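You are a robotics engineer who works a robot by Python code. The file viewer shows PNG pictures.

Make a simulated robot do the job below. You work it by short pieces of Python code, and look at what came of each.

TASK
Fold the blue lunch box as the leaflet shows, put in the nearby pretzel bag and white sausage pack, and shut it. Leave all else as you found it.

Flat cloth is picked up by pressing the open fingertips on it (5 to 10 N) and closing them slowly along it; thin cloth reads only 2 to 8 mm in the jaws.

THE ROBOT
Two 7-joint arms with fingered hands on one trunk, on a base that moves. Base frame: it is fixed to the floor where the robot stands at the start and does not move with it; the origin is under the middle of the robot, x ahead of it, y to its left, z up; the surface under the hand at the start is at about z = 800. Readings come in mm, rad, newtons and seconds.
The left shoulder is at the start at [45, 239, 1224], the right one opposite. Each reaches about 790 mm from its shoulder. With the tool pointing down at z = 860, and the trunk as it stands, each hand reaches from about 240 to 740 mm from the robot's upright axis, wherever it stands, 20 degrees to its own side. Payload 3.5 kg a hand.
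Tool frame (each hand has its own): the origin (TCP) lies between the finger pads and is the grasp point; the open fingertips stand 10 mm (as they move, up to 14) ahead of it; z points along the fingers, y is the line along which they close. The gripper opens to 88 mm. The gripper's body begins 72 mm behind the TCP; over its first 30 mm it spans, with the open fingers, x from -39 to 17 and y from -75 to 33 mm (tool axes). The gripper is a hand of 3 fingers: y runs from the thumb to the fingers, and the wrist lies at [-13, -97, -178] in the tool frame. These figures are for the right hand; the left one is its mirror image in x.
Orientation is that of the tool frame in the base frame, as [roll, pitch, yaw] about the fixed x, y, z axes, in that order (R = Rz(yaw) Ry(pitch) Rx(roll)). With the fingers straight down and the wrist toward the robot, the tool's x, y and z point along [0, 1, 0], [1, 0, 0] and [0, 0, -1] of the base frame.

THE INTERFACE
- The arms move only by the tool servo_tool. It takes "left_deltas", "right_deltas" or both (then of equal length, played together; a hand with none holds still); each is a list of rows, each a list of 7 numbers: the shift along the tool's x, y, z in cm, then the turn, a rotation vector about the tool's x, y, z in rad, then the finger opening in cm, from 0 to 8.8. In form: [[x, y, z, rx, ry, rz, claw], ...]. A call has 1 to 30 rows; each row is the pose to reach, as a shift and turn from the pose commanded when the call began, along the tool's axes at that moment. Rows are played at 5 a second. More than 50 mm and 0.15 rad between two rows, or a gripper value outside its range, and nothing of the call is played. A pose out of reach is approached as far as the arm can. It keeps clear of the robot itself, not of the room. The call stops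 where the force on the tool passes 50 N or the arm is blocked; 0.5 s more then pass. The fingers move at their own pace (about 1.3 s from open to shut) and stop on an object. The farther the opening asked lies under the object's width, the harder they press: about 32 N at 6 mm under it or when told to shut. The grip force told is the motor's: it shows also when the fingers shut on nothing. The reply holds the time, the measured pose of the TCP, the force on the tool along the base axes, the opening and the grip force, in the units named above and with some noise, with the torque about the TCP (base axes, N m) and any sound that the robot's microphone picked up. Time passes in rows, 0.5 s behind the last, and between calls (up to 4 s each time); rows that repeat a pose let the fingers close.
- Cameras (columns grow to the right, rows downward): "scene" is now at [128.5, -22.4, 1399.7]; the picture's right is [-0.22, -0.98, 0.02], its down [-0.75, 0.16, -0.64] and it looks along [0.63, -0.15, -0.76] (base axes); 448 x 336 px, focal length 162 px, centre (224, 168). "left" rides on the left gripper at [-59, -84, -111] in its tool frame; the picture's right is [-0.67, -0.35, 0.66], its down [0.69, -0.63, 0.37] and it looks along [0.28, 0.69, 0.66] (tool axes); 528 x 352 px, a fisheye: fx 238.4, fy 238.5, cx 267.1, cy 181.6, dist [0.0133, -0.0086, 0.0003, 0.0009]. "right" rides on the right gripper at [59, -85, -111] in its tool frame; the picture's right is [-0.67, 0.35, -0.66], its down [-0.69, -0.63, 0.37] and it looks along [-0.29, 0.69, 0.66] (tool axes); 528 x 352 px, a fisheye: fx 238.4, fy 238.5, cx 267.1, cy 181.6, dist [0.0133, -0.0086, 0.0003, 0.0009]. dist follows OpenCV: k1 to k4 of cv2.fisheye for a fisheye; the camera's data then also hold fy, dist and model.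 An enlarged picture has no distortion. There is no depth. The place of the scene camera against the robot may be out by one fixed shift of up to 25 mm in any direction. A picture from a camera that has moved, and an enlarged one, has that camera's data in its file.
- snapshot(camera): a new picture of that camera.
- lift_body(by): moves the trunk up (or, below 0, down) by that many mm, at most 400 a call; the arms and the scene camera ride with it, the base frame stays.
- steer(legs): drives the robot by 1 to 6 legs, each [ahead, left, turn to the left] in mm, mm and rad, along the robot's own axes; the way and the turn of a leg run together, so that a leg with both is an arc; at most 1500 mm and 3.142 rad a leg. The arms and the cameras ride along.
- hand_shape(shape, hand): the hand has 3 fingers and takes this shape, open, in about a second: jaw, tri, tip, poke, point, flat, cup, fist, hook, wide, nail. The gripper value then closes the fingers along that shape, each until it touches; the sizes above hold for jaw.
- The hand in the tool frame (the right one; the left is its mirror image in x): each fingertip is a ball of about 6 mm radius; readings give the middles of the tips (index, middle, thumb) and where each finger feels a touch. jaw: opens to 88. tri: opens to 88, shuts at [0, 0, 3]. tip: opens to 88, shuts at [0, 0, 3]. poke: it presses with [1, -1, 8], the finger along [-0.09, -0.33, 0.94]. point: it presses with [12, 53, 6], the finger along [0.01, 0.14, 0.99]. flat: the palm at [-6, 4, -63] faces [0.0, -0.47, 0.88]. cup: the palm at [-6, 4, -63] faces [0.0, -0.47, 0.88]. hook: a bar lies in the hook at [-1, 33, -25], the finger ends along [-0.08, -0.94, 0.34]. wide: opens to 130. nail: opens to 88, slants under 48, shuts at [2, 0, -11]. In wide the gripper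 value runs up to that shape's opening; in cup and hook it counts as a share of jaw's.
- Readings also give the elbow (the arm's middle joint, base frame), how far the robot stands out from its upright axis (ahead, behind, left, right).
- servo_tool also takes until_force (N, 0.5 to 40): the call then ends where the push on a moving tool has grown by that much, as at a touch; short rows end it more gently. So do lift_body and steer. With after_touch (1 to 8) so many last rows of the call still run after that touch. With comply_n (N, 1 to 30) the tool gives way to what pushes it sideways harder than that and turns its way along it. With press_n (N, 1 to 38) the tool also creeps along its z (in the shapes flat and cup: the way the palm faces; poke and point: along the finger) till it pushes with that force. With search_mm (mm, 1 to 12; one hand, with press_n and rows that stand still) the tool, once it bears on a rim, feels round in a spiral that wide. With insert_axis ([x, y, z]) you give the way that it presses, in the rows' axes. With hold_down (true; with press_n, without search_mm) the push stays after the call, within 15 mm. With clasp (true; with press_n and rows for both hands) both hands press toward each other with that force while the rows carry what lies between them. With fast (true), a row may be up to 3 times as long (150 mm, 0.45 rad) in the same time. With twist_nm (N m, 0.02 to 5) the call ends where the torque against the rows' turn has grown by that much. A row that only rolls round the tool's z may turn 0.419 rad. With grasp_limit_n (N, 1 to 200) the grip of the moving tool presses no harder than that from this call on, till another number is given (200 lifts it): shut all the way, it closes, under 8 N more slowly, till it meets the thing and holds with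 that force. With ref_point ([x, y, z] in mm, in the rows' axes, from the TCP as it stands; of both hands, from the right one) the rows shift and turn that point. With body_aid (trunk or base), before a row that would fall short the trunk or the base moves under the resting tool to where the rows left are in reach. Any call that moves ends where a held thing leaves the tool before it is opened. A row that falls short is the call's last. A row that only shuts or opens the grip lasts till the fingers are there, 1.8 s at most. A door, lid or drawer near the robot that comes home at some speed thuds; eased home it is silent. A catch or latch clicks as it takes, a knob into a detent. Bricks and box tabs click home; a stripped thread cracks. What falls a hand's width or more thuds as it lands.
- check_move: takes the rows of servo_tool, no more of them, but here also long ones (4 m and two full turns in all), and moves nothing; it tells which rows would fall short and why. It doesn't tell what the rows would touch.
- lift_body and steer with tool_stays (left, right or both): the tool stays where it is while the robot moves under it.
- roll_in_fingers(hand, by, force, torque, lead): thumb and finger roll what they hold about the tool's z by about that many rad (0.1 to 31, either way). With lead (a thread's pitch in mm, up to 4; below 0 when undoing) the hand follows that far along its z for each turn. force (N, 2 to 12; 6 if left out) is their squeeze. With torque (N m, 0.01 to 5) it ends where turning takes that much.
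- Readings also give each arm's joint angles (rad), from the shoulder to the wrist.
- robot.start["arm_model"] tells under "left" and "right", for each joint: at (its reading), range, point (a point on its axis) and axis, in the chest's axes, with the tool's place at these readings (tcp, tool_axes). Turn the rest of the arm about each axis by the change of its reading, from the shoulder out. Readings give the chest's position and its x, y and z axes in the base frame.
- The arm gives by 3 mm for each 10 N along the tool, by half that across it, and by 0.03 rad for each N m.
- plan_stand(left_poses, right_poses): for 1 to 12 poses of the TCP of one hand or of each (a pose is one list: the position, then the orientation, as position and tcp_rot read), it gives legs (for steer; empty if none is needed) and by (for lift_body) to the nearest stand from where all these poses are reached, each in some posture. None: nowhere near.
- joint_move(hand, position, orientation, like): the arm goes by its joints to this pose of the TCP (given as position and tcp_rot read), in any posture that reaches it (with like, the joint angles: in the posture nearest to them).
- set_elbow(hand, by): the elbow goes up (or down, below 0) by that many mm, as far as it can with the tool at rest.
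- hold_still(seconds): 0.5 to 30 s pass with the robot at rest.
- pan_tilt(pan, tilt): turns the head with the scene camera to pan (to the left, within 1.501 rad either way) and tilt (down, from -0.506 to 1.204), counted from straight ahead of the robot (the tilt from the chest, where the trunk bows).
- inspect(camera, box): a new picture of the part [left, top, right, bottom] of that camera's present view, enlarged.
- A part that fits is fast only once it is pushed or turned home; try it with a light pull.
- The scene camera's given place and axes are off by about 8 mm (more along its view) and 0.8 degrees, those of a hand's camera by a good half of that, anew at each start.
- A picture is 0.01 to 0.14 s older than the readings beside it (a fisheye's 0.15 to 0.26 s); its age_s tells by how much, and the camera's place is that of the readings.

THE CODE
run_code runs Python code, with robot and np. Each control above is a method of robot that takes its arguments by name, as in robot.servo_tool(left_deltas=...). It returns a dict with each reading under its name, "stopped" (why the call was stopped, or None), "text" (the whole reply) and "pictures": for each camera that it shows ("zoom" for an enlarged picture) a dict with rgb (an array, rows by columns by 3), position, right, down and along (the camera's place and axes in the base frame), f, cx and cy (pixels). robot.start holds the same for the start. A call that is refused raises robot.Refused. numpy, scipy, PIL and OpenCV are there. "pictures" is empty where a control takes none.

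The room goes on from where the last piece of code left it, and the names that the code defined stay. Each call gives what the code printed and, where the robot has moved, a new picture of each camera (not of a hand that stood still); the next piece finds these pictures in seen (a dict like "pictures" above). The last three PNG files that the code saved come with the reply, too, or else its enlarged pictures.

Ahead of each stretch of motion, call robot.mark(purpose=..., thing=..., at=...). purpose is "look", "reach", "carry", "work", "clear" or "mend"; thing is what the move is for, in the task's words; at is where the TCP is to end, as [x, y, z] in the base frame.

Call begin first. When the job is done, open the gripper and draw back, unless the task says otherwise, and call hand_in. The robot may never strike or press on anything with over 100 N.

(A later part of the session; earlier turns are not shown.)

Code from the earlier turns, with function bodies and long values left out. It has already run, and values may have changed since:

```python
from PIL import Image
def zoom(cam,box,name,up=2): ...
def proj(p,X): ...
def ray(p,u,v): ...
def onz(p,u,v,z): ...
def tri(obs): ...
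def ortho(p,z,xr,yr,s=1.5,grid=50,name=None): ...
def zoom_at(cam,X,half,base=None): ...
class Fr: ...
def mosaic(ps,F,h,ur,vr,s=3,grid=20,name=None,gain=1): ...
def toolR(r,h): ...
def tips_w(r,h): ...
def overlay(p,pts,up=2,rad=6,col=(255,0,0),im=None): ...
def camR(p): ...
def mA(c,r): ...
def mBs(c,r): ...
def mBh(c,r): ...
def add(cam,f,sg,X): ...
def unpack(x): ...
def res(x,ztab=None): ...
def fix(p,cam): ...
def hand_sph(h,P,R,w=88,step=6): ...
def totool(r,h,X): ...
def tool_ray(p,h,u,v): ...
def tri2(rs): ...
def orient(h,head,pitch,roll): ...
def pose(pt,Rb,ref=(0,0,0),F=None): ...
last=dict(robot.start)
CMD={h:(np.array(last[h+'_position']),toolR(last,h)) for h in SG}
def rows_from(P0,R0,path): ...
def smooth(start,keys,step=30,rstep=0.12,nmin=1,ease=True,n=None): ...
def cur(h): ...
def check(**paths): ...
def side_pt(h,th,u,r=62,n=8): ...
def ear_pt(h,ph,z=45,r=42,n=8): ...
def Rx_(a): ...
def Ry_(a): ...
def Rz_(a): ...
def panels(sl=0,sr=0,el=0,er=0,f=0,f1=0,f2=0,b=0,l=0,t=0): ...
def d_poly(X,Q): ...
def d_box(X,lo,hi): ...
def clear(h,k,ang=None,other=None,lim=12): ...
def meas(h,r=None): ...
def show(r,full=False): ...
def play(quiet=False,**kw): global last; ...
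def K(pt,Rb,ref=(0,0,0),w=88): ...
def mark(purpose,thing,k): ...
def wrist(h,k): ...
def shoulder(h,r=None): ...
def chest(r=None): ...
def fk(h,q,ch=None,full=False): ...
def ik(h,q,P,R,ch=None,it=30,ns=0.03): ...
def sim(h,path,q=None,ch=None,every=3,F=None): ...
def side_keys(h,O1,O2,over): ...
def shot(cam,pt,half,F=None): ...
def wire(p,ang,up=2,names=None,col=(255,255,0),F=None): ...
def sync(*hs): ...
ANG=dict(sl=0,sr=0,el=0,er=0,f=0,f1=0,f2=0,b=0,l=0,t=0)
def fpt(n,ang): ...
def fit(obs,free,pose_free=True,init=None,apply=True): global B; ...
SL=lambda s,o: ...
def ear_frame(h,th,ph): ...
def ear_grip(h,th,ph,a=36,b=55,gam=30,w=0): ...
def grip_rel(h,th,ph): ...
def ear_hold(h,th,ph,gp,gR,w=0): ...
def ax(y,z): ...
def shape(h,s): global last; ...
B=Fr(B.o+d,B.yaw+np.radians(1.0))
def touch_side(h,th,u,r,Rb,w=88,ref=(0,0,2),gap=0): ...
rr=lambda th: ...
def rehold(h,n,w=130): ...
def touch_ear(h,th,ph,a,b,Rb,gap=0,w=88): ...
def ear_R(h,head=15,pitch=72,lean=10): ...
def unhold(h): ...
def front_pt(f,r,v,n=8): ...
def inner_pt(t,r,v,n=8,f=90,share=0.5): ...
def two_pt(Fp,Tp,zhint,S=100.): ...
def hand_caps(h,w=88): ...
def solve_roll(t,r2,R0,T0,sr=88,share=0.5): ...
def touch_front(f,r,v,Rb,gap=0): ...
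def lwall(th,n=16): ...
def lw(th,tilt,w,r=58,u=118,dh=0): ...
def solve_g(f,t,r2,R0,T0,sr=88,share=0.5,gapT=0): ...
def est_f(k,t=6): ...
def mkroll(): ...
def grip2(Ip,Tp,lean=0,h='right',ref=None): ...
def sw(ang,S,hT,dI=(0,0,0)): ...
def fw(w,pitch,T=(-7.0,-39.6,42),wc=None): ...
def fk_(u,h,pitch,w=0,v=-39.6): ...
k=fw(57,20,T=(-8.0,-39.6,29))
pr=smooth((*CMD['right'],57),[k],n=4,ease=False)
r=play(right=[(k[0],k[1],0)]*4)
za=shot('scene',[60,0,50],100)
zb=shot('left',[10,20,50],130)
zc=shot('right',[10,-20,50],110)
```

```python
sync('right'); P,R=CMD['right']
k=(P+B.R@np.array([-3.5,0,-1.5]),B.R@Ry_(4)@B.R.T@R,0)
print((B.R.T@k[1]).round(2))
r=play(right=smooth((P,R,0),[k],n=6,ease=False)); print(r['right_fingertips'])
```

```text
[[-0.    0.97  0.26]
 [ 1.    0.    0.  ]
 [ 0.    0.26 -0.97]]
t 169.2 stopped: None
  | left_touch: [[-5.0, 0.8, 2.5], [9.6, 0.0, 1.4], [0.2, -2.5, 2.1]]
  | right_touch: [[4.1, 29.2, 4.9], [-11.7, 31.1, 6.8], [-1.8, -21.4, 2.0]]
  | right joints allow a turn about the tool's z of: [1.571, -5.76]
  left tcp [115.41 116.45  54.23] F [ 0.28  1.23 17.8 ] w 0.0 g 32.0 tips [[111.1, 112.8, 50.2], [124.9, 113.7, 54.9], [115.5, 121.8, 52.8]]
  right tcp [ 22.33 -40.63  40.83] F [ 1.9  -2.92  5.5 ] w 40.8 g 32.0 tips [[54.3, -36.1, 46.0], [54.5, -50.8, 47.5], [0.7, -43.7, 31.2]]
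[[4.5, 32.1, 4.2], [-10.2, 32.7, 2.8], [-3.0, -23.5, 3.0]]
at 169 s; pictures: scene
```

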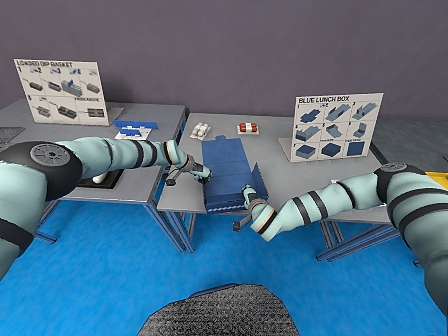

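```python
print(last['text'])
za=shot('scene',[25,-100,60],28); zb=shot('left',[20,90,65],38); zc=shot('left',[40,-80,45],55)
def gain(p,g=1.8,up=2):
    im=wire(p,None,up); return Image.fromarray((255*(np.array(im)/255.)**(1/g)).astype(np.uint8))
gain(za).save('a.png'); gain(zb).save('b.png'); gain(zc).save('c.png')
```

```text
time_s: 169.2
left_position: [533.6, -29.7, 856.9]
left_tcp_rot: [-3.12, -0.134, -0.128]
left_ft_force: [0.4, 1.2, 17.8]
left_still pressing with: 18
left_wrist_torque: [-0.04, 0.03, 0.03]
left_width: 0.0
left_grasp_force: 32.0
left_shape: wide
left_fingertips: [[-4.7, 3.8, 3.4], [9.6, 2.5, 0.6], [-0.2, -5.3, 1.5]]
left_touch: [[-5.0, 0.8, 2.5], [9.6, 0.0, 1.4], [0.2, -2.5, 2.1]]
left_joint angles: [1.6, 0.293, -2.112, 0.941, -0.342, 0.651, 1.351]
left_elbow: [353.0, 210.8, 1203.0]
right_position: [425.3, -176.7, 843.5]
right_tcp_rot: [2.851, 0.0, 1.473]
right_ft_force: [1.6, -3.1, 5.5]
right_wrist_torque: [-0.18, -0.53, 0.12]
right_width: 40.8
right_grasp_force: 32.0
right_shape: wide
right_fingertips: [[4.5, 32.1, 4.2], [-10.2, 32.7, 2.8], [-3.0, -23.5, 3.0]]
right_touch: [[4.1, 29.2, 4.9], [-11.7, 31.1, 6.8], [-1.8, -21.4, 2.0]]
right_joint angles: [0.991, 0.927, -1.669, 2.101, 0.435, -1.672, 2.473]
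right_elbow: [256.9, -431.0, 1117.7]
right joints allow a turn about the tool's z of: [1.571, -5.76]
trunk travel left (down, up): [-298.0, 157.0]
robot x, y, heading: [-0.7, 4.5, 0.003]
stands out: [584.0, 230.0, 300.0, 499.0]
chest position: [-10.2, -0.7, 1222.7]
chest axes: [[0.9978, 0.0, -0.0666], [0.0, 1.0, 0.0008], [0.0666, -0.0008, 0.9978]]
head pan, tilt: [-0.218, 0.801]
at 169 s; pictures: a.png, b.png, c.png
```

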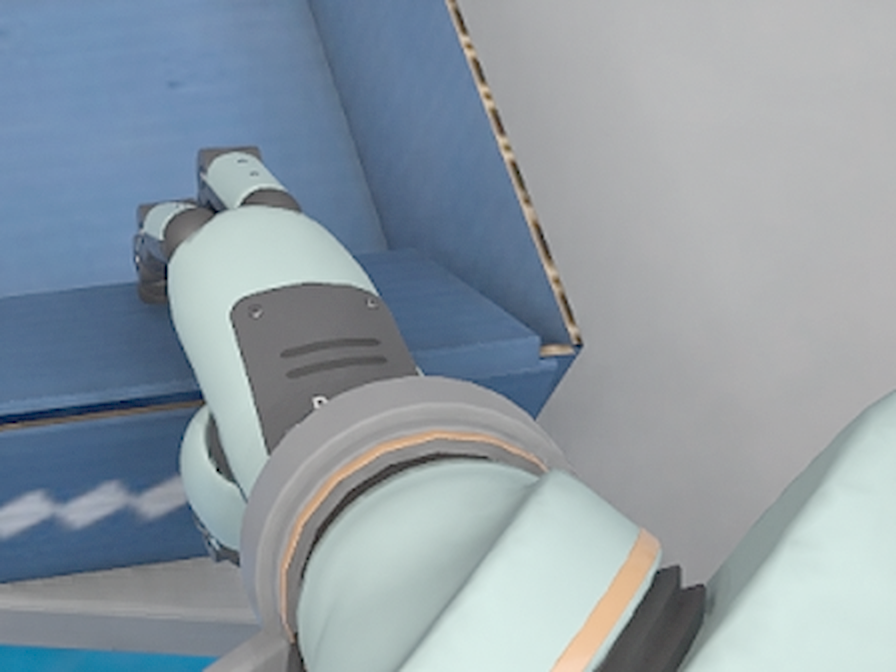

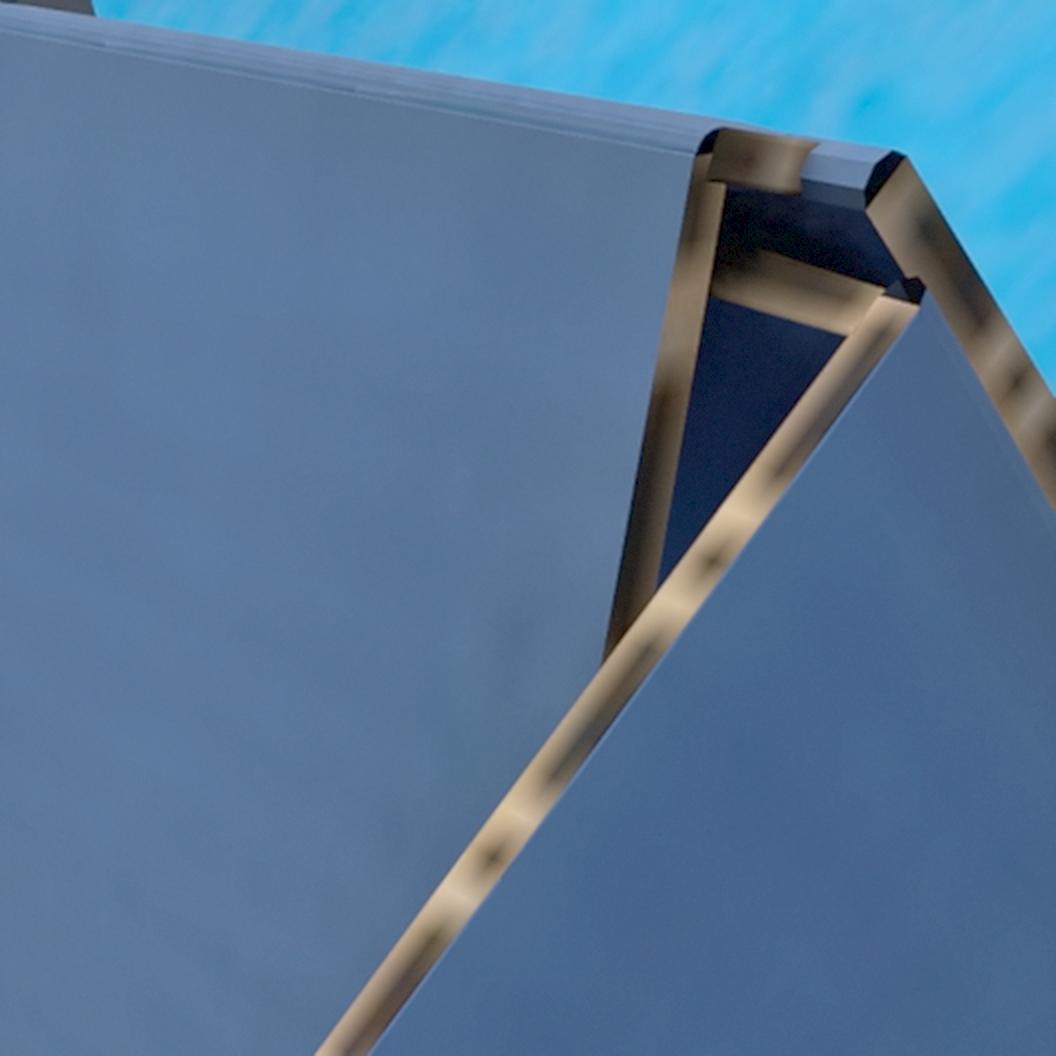

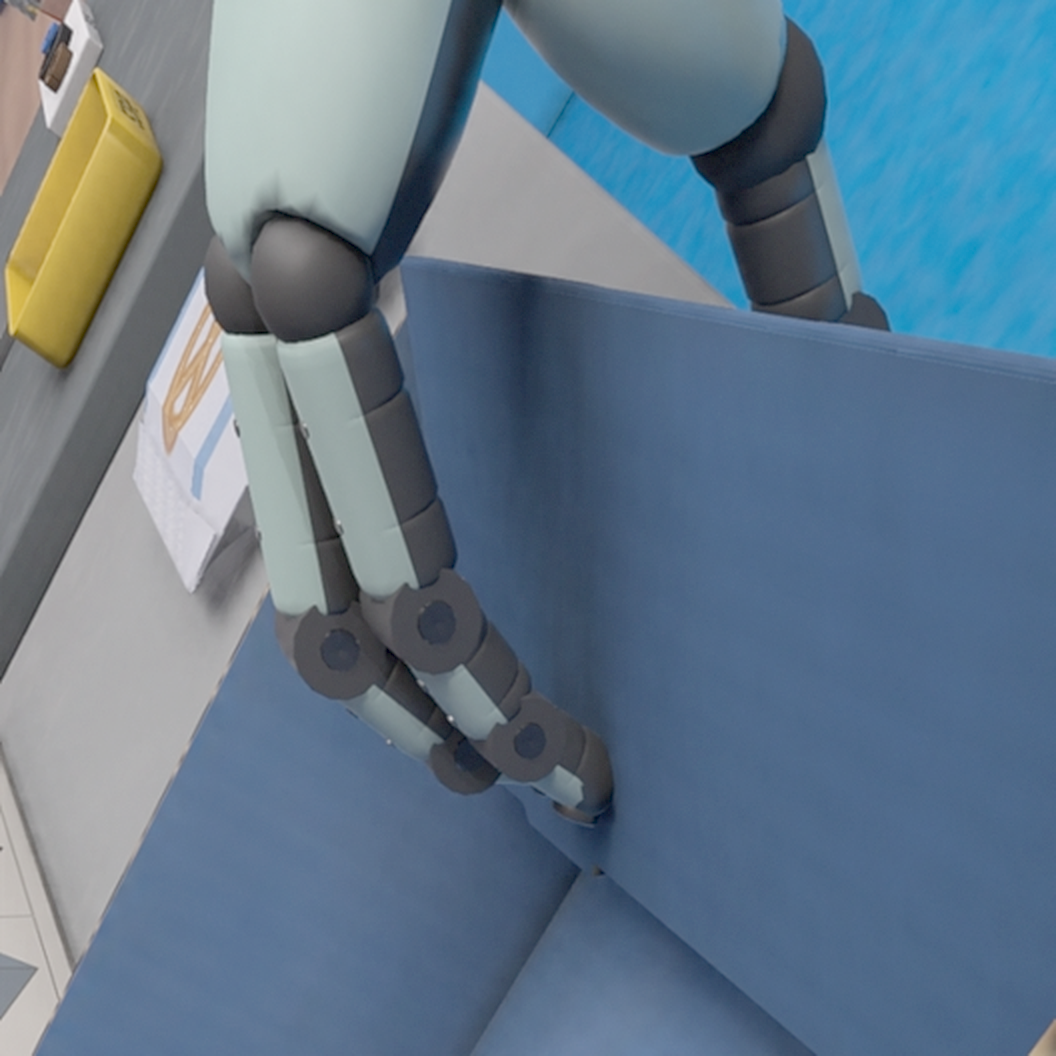

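```python
zA=shot('scene',[60,0,50],100); zB=shot('left',[10,20,50],130); zC=shot('right',[10,-105,70],45)
gain(zA,1.4).save('a.png'); gain(zB,1.5).save('b.png'); gain(zC,1.6).save('c.png')
zb_=zb; za_=za
```

```text
at 169 s; pictures: a.png, b.png, c.png
```

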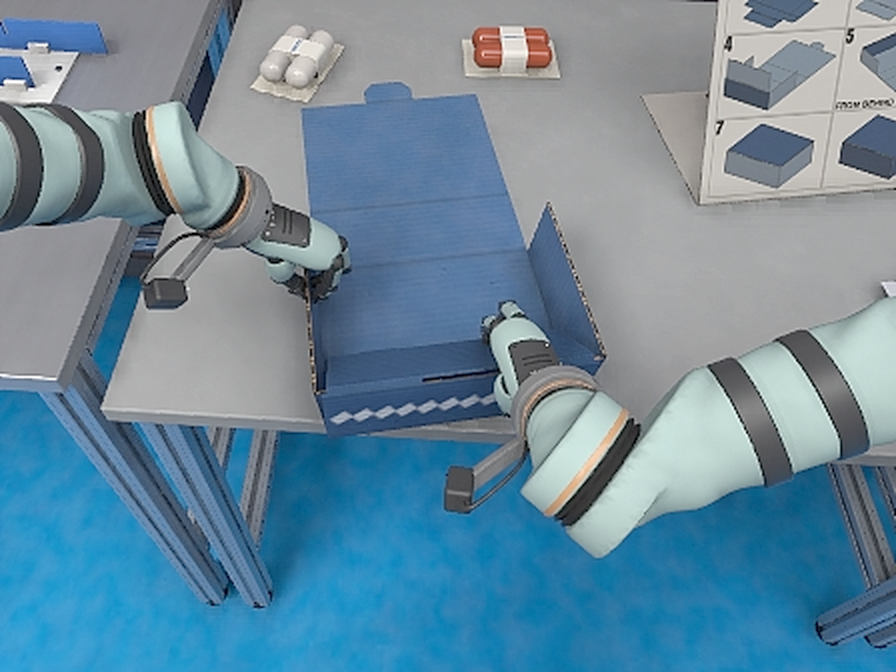

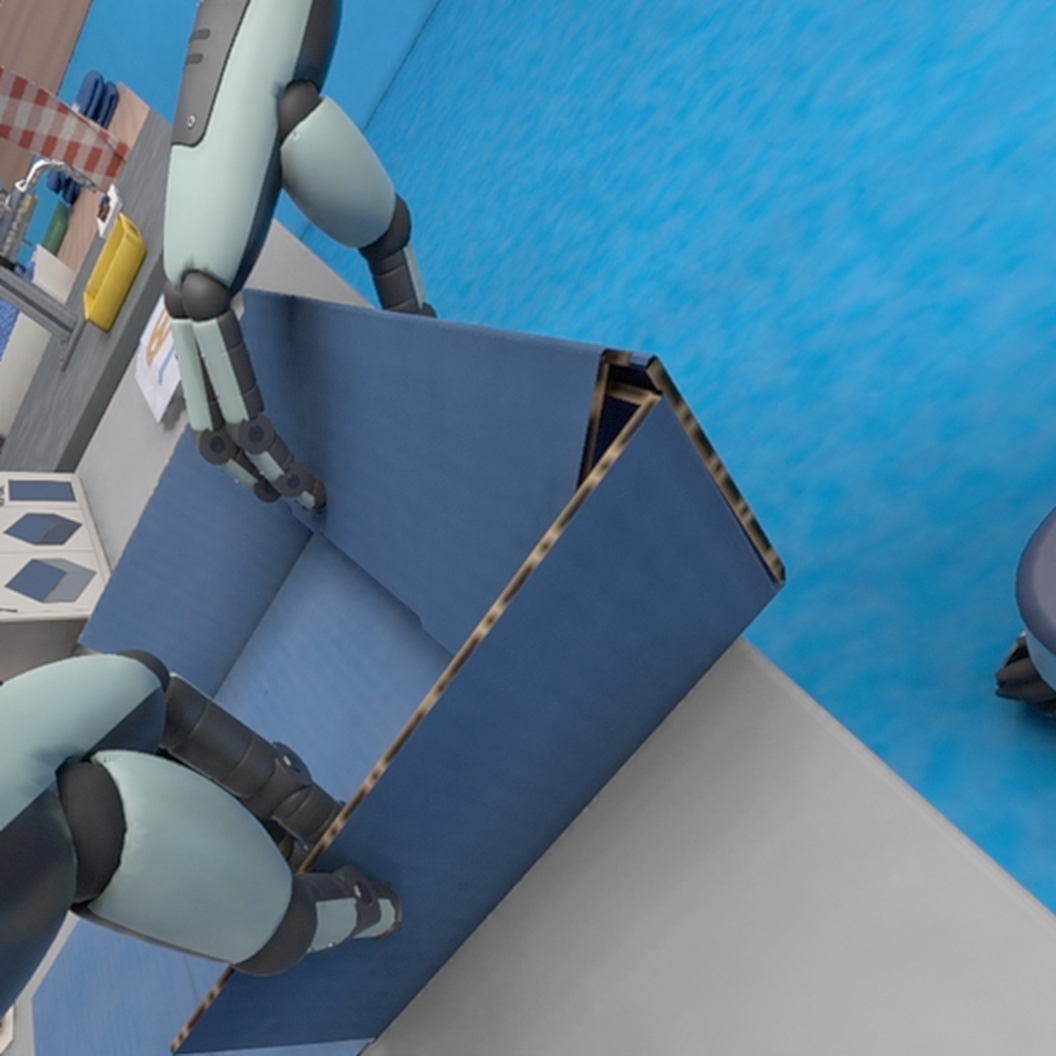

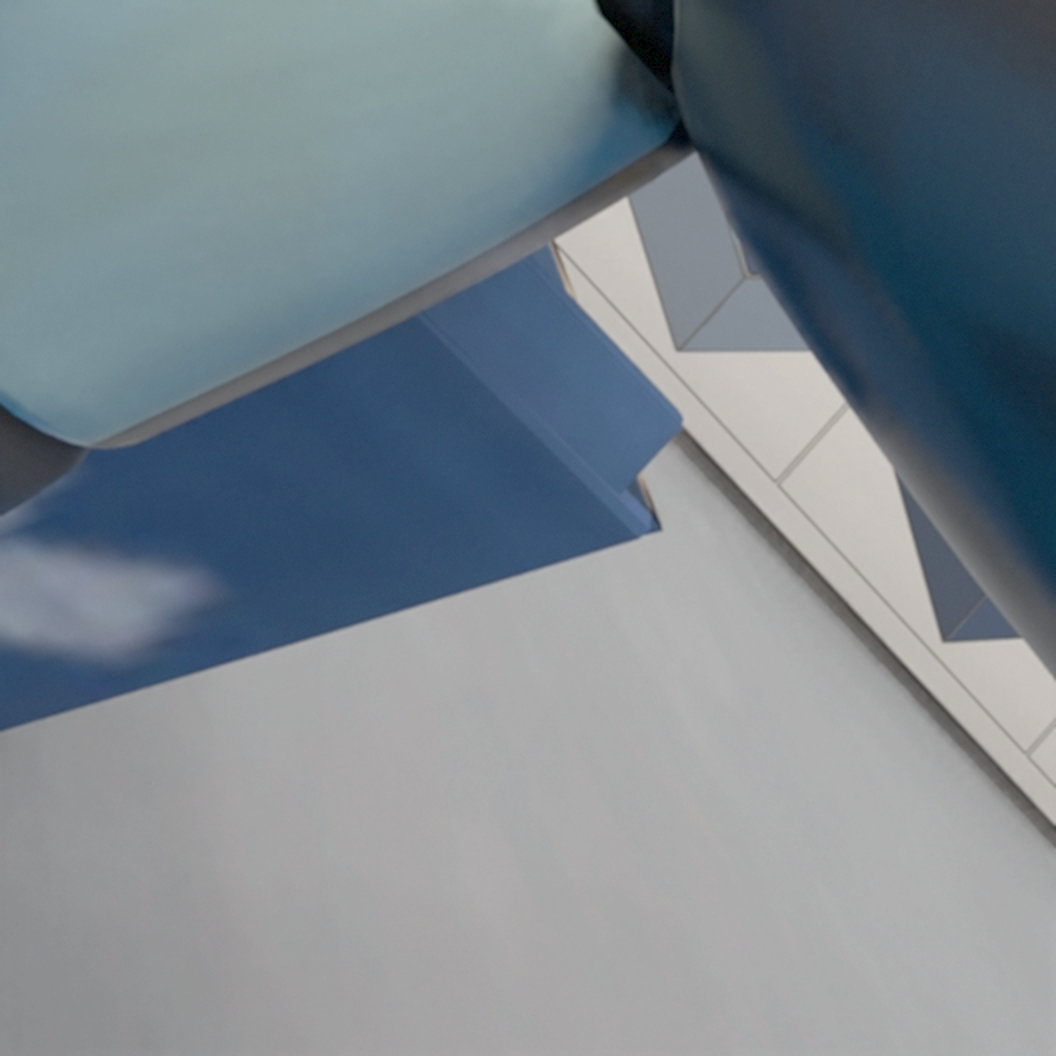

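```python
o=[(zA,476,95,2,('lid',1)),(zA,302,109,2,('lid',2)),(zA,549,203,2,('sideR',2)),(zA,604,358,2,('sideR',3)),(zA,317,392,2,('sideL',3)),(zA,527,249,2,(178,-112,0)),(zA,329,434,2,(-1,113,-0.8)),
(zB,655,397,2,('sideL',3)),(zB,175,1050,2,('sideL',2)),(zB,78,642,2,('sideR',2)),(zB,783,585,2,(-1,113,-0.8)),(zB,655,365,2,('front',2)),(za_,578,345,2,('sideR',3)),(za_,560,360,2,('front',1)),(zC,660,528,2,('sideR',3)),(zC,645,533,2,('front',1))]
F,a=fit(o,['sl','sr','f'])
def onv(p,c,rw,v,up=2):
    d=B.R.T@ray(p,c/up,rw/up); o_=B.l(p['position']); return o_+d*(v-o_[1])/d[1]
for n,c,rw,v in [('outer in top',868,207,112),('outer out top',905,160,112),('outer in low',1056,505,112),('outer out low',1056,400,112),('strip in f1',803,193,108),('strip out f1',815,142,108),('strip in f2',712,181,108),('strip out f2',722,128,108),('inner in top',724,184,108),('inner out top',696,155,108),('inner in low',657,598,107),('inner out low',606,655,107),('ear out',883,289,114),('ear in',848,335,114),('wall out top',919,305,117.5),('wall in top',886,296,116)]:
    print(n,onv(zb_,c,rw,v).round(1))
print(B.l(zb_['position']))
show(last)
```

```text
res [2.  1.5 1.3 1.5 1.7 1.2 2.8 1.6 2.7 2.  1.3 2.5 0.3 1.8 1.3 1.6]
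origin in B0 [-26.91 -52.78   0.  ] yaw 11.99 {'sl': np.float64(85.5), 'sr': np.float64(84.6), 'f': np.float64(88.7)}
outer in top [ -1.2 112.   75. ]
outer out top [ -3.5 112.   74.9]
outer in low [ -0.9 112.   52.1]
outer out low [ -3.5 112.   57.1]
strip in f1 [ -1.1 108.   75.3]
strip out f1 [ -2.7 108.   76.6]
strip in f2 [  1.8 108.   80.2]
strip out f2 [  0.2 108.   81.6]
inner in top [  1.4 108.   79.6]
inner out top [  1.7 108.   81.9]
inner in low [ 14.6 107.   66.4]
inner out low [ 18.2 107.   66.9]
ear out [  1.1 114.   73. ]
ear in [  3.4 114.   73.1]
wall out top [  1.8 117.5  73.9]
wall in top [  2.1 116.   74.5]
[ 45.12 211.6  162.88]
t 169.2 stopped: None
  | left_touch: [[-5.0, 0.8, 2.5], [9.6, 0.0, 1.4], [0.2, -2.5, 2.1]]
  | right_touch: [[4.1, 29.2, 4.9], [-11.7, 31.1, 6.8], [-1.8, -21.4, 2.0]]
  | right joints allow a turn about the tool's z of: [1.571, -5.76]
  left tcp [114.13 115.62  54.23] F [ 0.32  1.22 17.8 ] w 0.0 g 32.0 tips [[109.7, 112.2, 50.2], [123.6, 112.5, 54.9], [114.5, 120.9, 52.8]]
  right tcp [ 15.54 -38.06  40.83] F [ 1.8  -2.99  5.5 ] w 40.8 g 32.0 tips [[47.6, -34.6, 46.0], [47.3, -49.3, 47.5], [-6.2, -40.3, 31.2]]
at 169 s; pictures: none, as the robot has not moved
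```

```python
k=fw(48,19,T=(-12,-39,42))
pr=smooth((*CMD['right'],48),[k],n=5,ease=False)
mark('mend','blue lunch box: free the ears under the top strip',k)
r=play(right=pr); print(r['right_fingertips'],r['right_wrist_torque'])
unhold('left'); P,R=meas('left'); kl=(P+B.R@np.array([0,-4.3,0]),R,0); sync('left')
mark('mend','blue lunch box: set the left side wall upright',kl)
r=play(left=smooth((*CMD['left'],0),[kl],n=3,ease=False),press_n=18,hold_down=True)
ANG.update(sl=90,f1=28,f2=92)
zA=shot('scene',[30,-60,60],60); zB=shot('left',[10,20,50],130); zC=shot('left',[20,90,65],38)
wire(zA,ANG,2,names=['base','sideR','sideL','front']).save('a.png'); wire(zB,ANG,2,names=['base','sideR','sideL','front']).save('b.png'); gain(zC).save('c.png')
```

```text
t 170.6 stopped: None
  | left_touch: [[-4.6, 1.2, 3.0], [9.4, 0.4, 1.7], [-0.1, -2.2, 2.4]]
  | right_touch: [[5.4, 31.0, 6.9], [-10.1, 31.1, 6.0], [-1.3, -23.3, 4.1]]
  | right joints allow a turn about the tool's z of: [1.571, -5.585]
  left tcp [114.11 115.92  54.23] F [ 0.95  0.86 17.1 ] w 0.0 g 31.9 tips [[109.7, 112.5, 50.1], [123.5, 112.8, 54.9], [114.4, 121.2, 52.8]]
  right tcp [ 16.53 -39.4   51.23] F [-1.52  0.2  -1.2 ] w 51.1 g 5.3 tips [[51.1, -34.1, 58.9], [50.9, -50.3, 59.6], [-8.9, -40.1, 40.3]]
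[[5.5, 35.2, 4.0], [-10.7, 35.3, 3.4], [-0.8, -27.6, 2.0]] [-0.02, 0.0, 0.06]
t 171.5 stopped: None
  | left_touch: [[-4.7, 1.1, 2.8], [9.9, 0.6, 0.3], [0.2, -2.2, 2.1]]
  | right_touch: [[4.7, 31.2, 7.1], [-10.2, 30.7, 5.9], [-2.0, -23.4, 4.5]]
  | left joints allow a turn about the tool's z of: [0.349, -2.793]
  left tcp [114.73 112.65  53.63] F [ 1.51  1.4  18.6 ] w 0.0 g 32.0 tips [[110.3, 109.2, 49.6], [124.2, 109.6, 54.3], [115.0, 118.0, 52.2]]
  right tcp [ 16.83 -39.48  51.23] F [-2.71  0.03 -0.4 ] w 51.0 g 5.2 tips [[51.4, -34.2, 59.0], [51.2, -50.4, 59.6], [-8.0, -40.2, 40.1]]
at 172 s; pictures: scene, right, left, a.png, b.png, c.png
```

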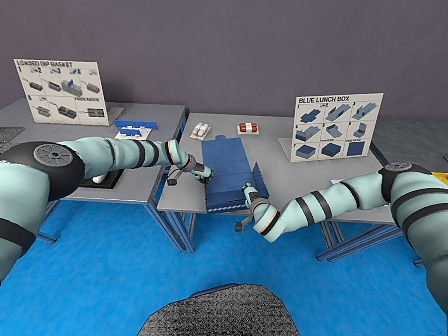

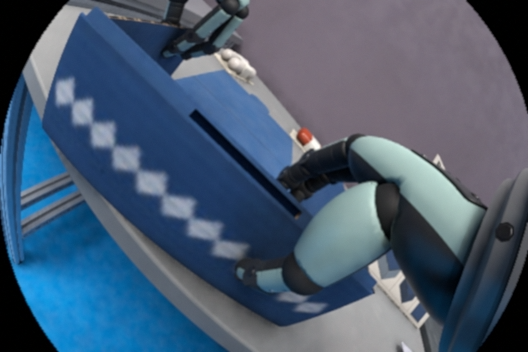

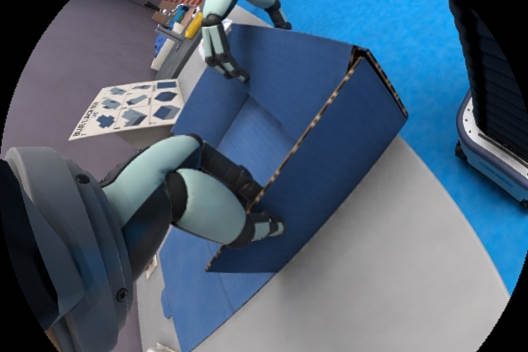

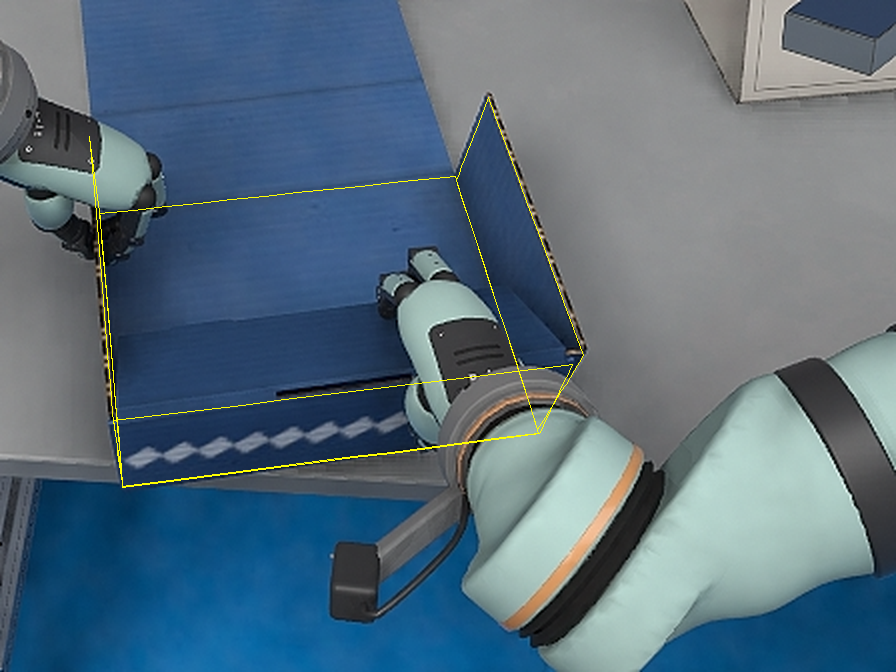

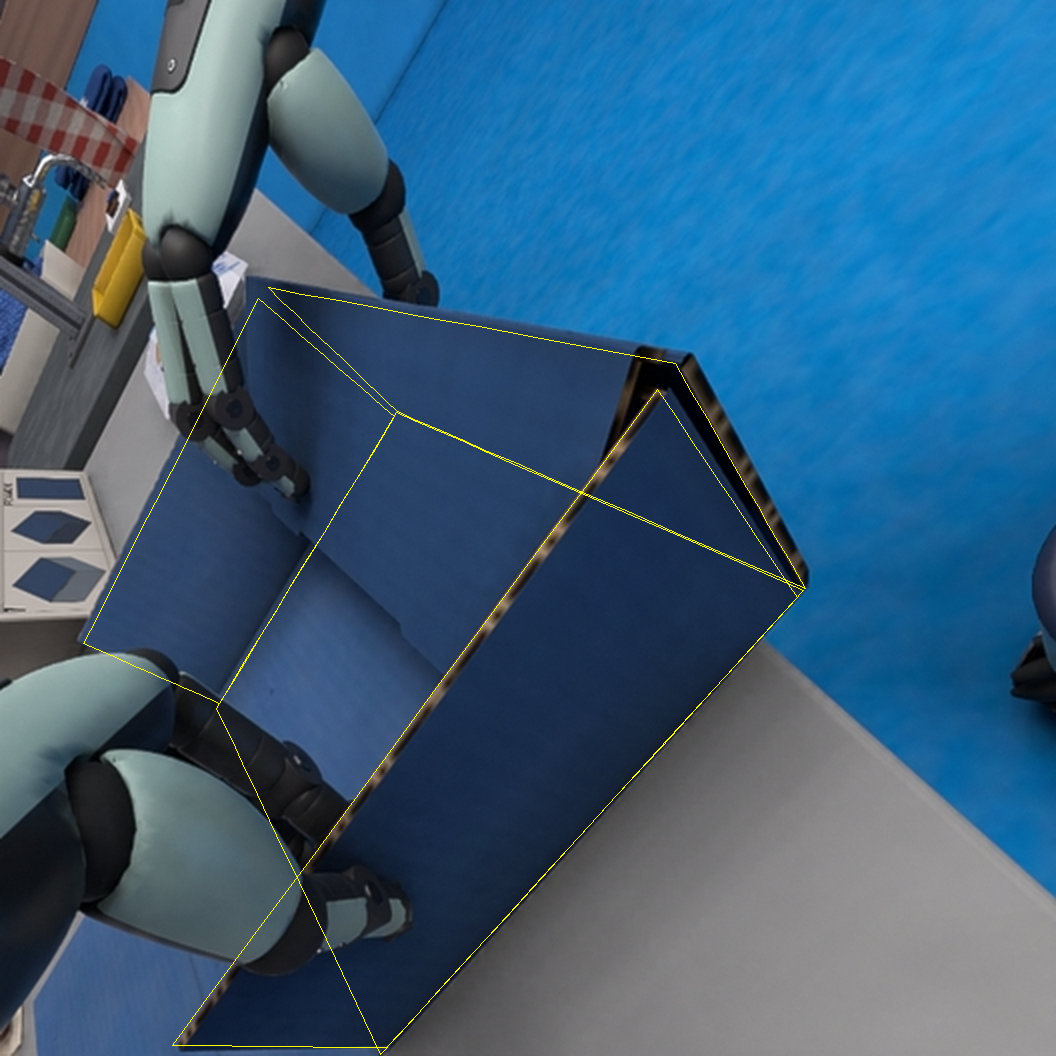

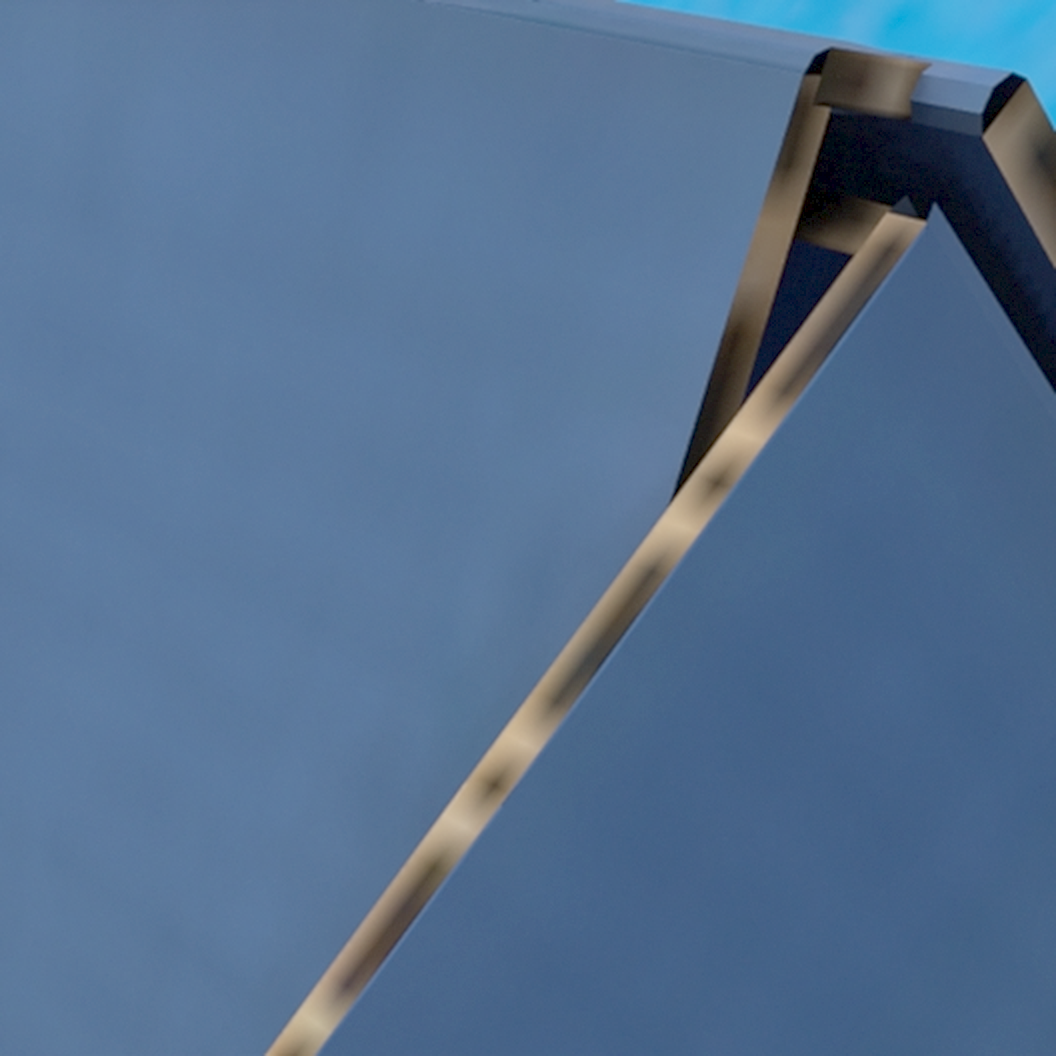

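```python
k=(*CMD['right'],0)
mark('work','blue lunch box: press the inner wall down against the ears',k)
r=play(right=[k]*5,grasp_limit_n=20); print(r['right_fingertips'],r['right_wrist_torque'])
zA=shot('scene',[30,-60,60],60); zB=shot('left',[10,20,50],130); zC=shot('left',[20,90,65],38)
wire(zA,ANG,2,names=['base','sideR','sideL','front']).save('a.png'); wire(zB,ANG,2,names=['base','sideR','sideL','front']).save('b.png'); gain(zC).save('c.png')
```

```text
t 172.7 stopped: None
  | left_touch: [[-4.5, 1.2, 2.9], [9.8, 0.4, 0.8], [0.4, -2.3, 1.4]]
  | right_touch: [[5.7, 30.7, 6.4], [-8.9, 31.3, 5.6], [-1.1, -22.9, 4.4]]
  | right joints allow a turn about the tool's z of: [1.571, -5.585]
  left tcp [114.74 112.45  53.63] F [ 1.98  1.93 18.  ] w 0.0 g 31.8 tips [[110.3, 109.0, 49.6], [124.2, 109.4, 54.3], [115.1, 117.8, 52.2]]
  right tcp [ 17.04 -39.57  51.33] F [-2.07 -0.53 -0.7 ] w 50.5 g 5.1 tips [[51.6, -34.3, 59.1], [50.7, -48.9, 60.3], [-7.8, -40.3, 40.2]]
[[5.5, 35.2, 4.0], [-9.1, 34.8, 2.6], [-0.9, -27.1, 2.4]] [-0.01, -0.01, -0.03]
at 173 s; pictures: scene, a.png, b.png, c.png
```

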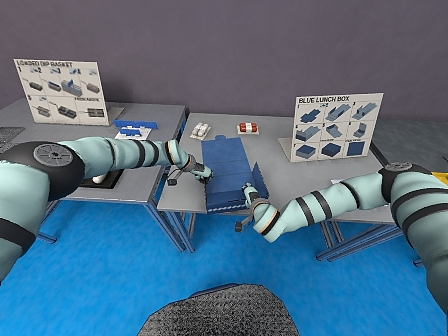

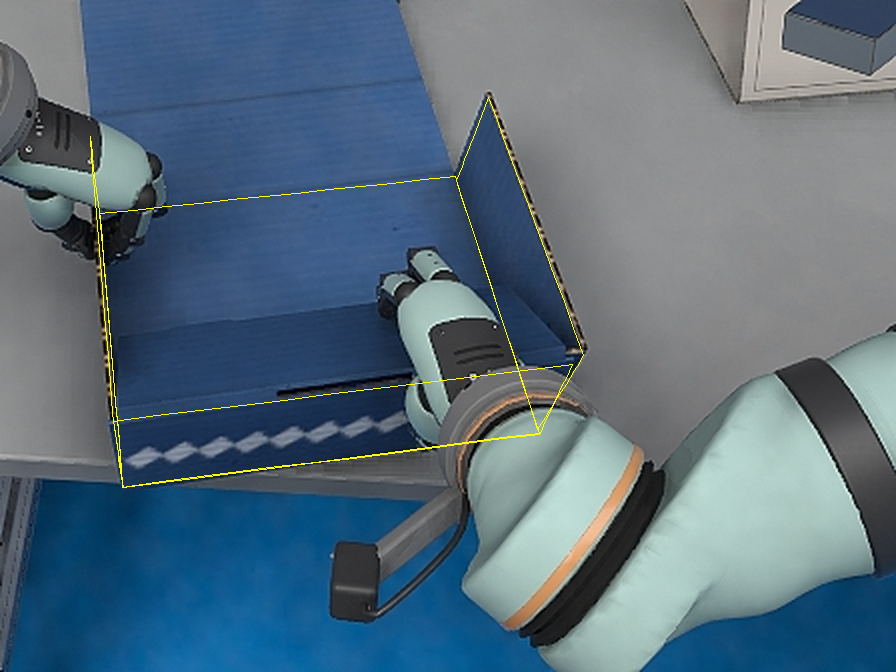

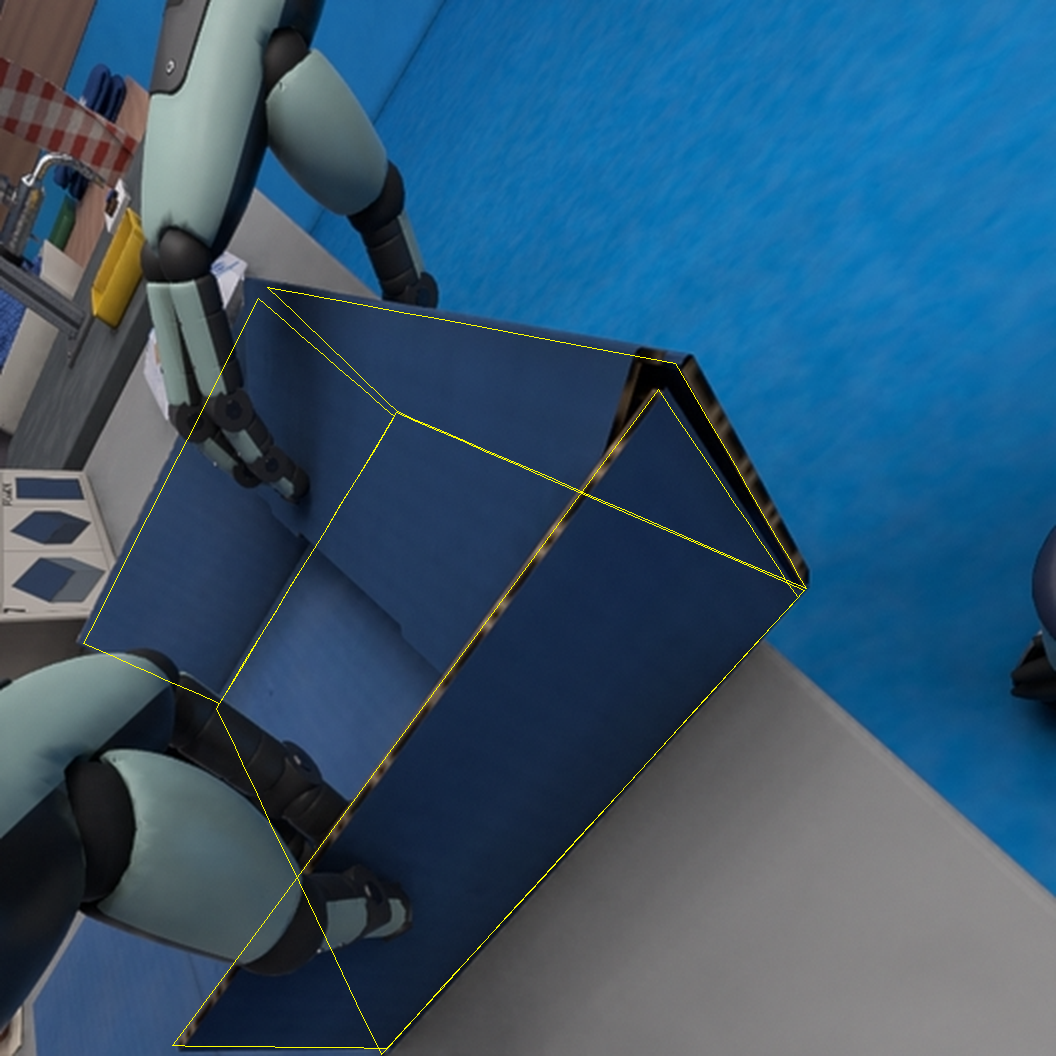

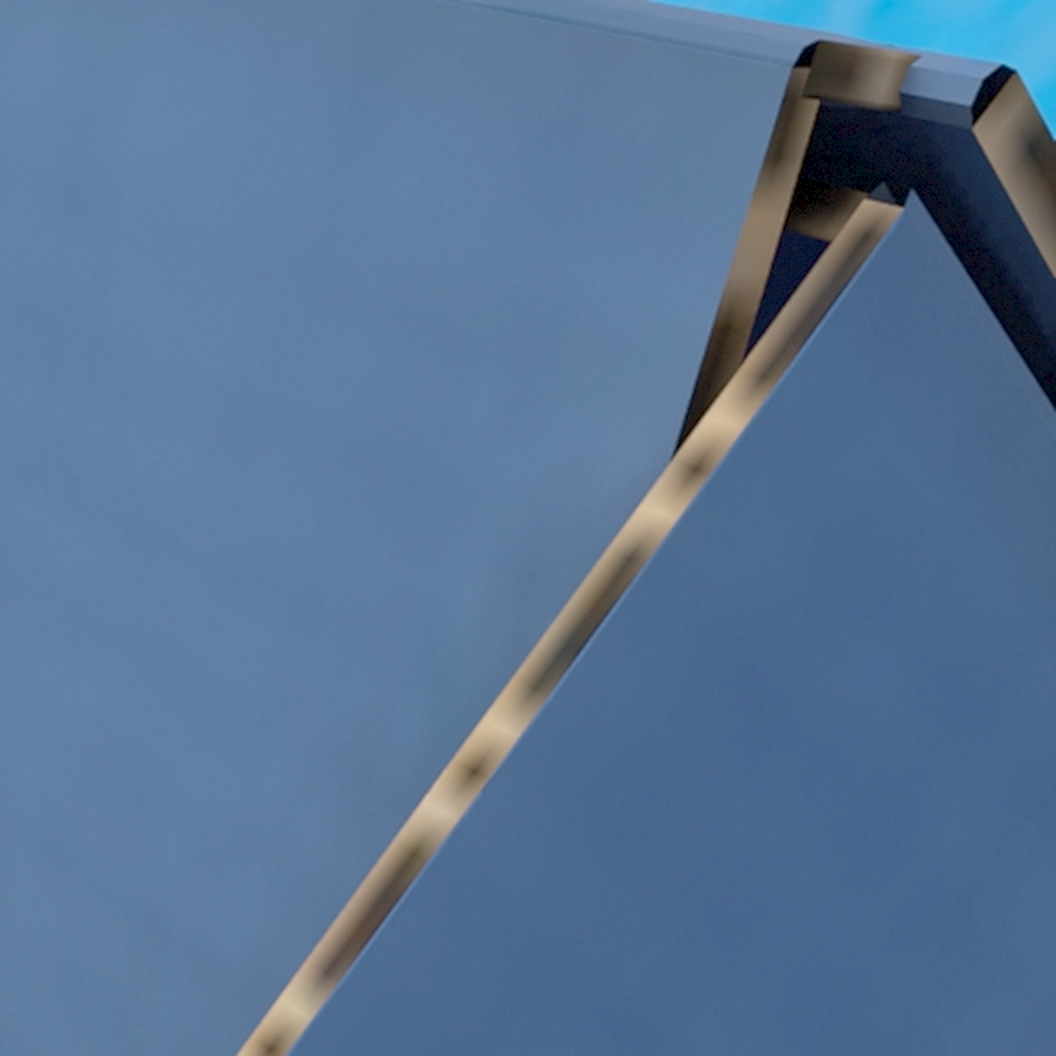

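```python
P,R=CMD['right']
r=play(right=[(P,R,56)]*2); print(r['right_fingertips'],r['right_wrist_torque'])
zA0=shot('scene',[30,-60,60],60)
r=play(right=[(P,R,0)]*5,grasp_limit_n=200); print(r['right_fingertips'],r['right_wrist_torque'])
zA=shot('scene',[30,-60,60],60); zB=shot('left',[10,20,50],130); zC=shot('left',[20,90,65],38)
wire(zA,ANG,2,names=['base','sideR','sideL','front']).save('a.png'); wire(zB,ANG,2,names=['base','sideR','sideL','front']).save('b.png'); gain(zC).save('c.png')
```

```text
t 173.7 stopped: None
  | left_touch: [[-4.8, 1.2, 2.5], [10.3, -0.7, 0.7], [0.4, -1.7, 1.9]]
  | right_touch: [[4.2, 33.7, 6.8], [-9.2, 32.9, 7.2], -]
  | right joints allow a turn about the tool's z of: [1.571, -5.585]
  left tcp [114.75 112.25  53.63] F [ 1.45  0.8  18.9 ] w 0.0 g 31.6 tips [[110.3, 108.8, 49.5], [124.2, 109.2, 54.3], [115.1, 117.6, 52.2]]
  right tcp [ 17.95 -38.11  52.43] F [0.3  0.02 0.5 ] w 55.6 g 0.0 tips [[54.3, -33.1, 60.4], [53.9, -48.0, 61.9], [-9.2, -40.0, 40.6]]
[[5.3, 36.9, 4.5], [-9.6, 37.1, 3.0], [-2.1, -29.5, 2.2]] [0.01, -0.05, 0.01]
t 174.9 stopped: None
  | left_touch: [[-4.8, 0.2, 3.7], [9.9, 0.7, 0.6], [0.1, -2.1, 1.4]]
  | right_touch: [[4.8, 31.3, 5.5], [-8.9, 31.1, 5.9], [-0.7, -22.5, 4.3]]
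  | right joints allow a turn about the tool's z of: [1.571, -5.585]
  left tcp [114.75 112.25  53.63] F [ 0.43  1.03 17.2 ] w 0.0 g 32.0 tips [[110.3, 108.8, 49.5], [124.2, 109.2, 54.3], [115.1, 117.6, 52.2]]
  right tcp [ 17.44 -38.04  52.03] F [-2.6  -0.07  0.4 ] w 50.6 g 4.9 tips [[51.2, -33.5, 61.2], [51.1, -47.5, 60.4], [-7.8, -38.7, 40.8]]
[[4.7, 34.9, 2.4], [-9.3, 34.6, 3.2], [-0.8, -27.5, 2.3]] [0.0, 0.0, 0.02]
at 175 s; pictures: scene, a.png, b.png, c.png
```

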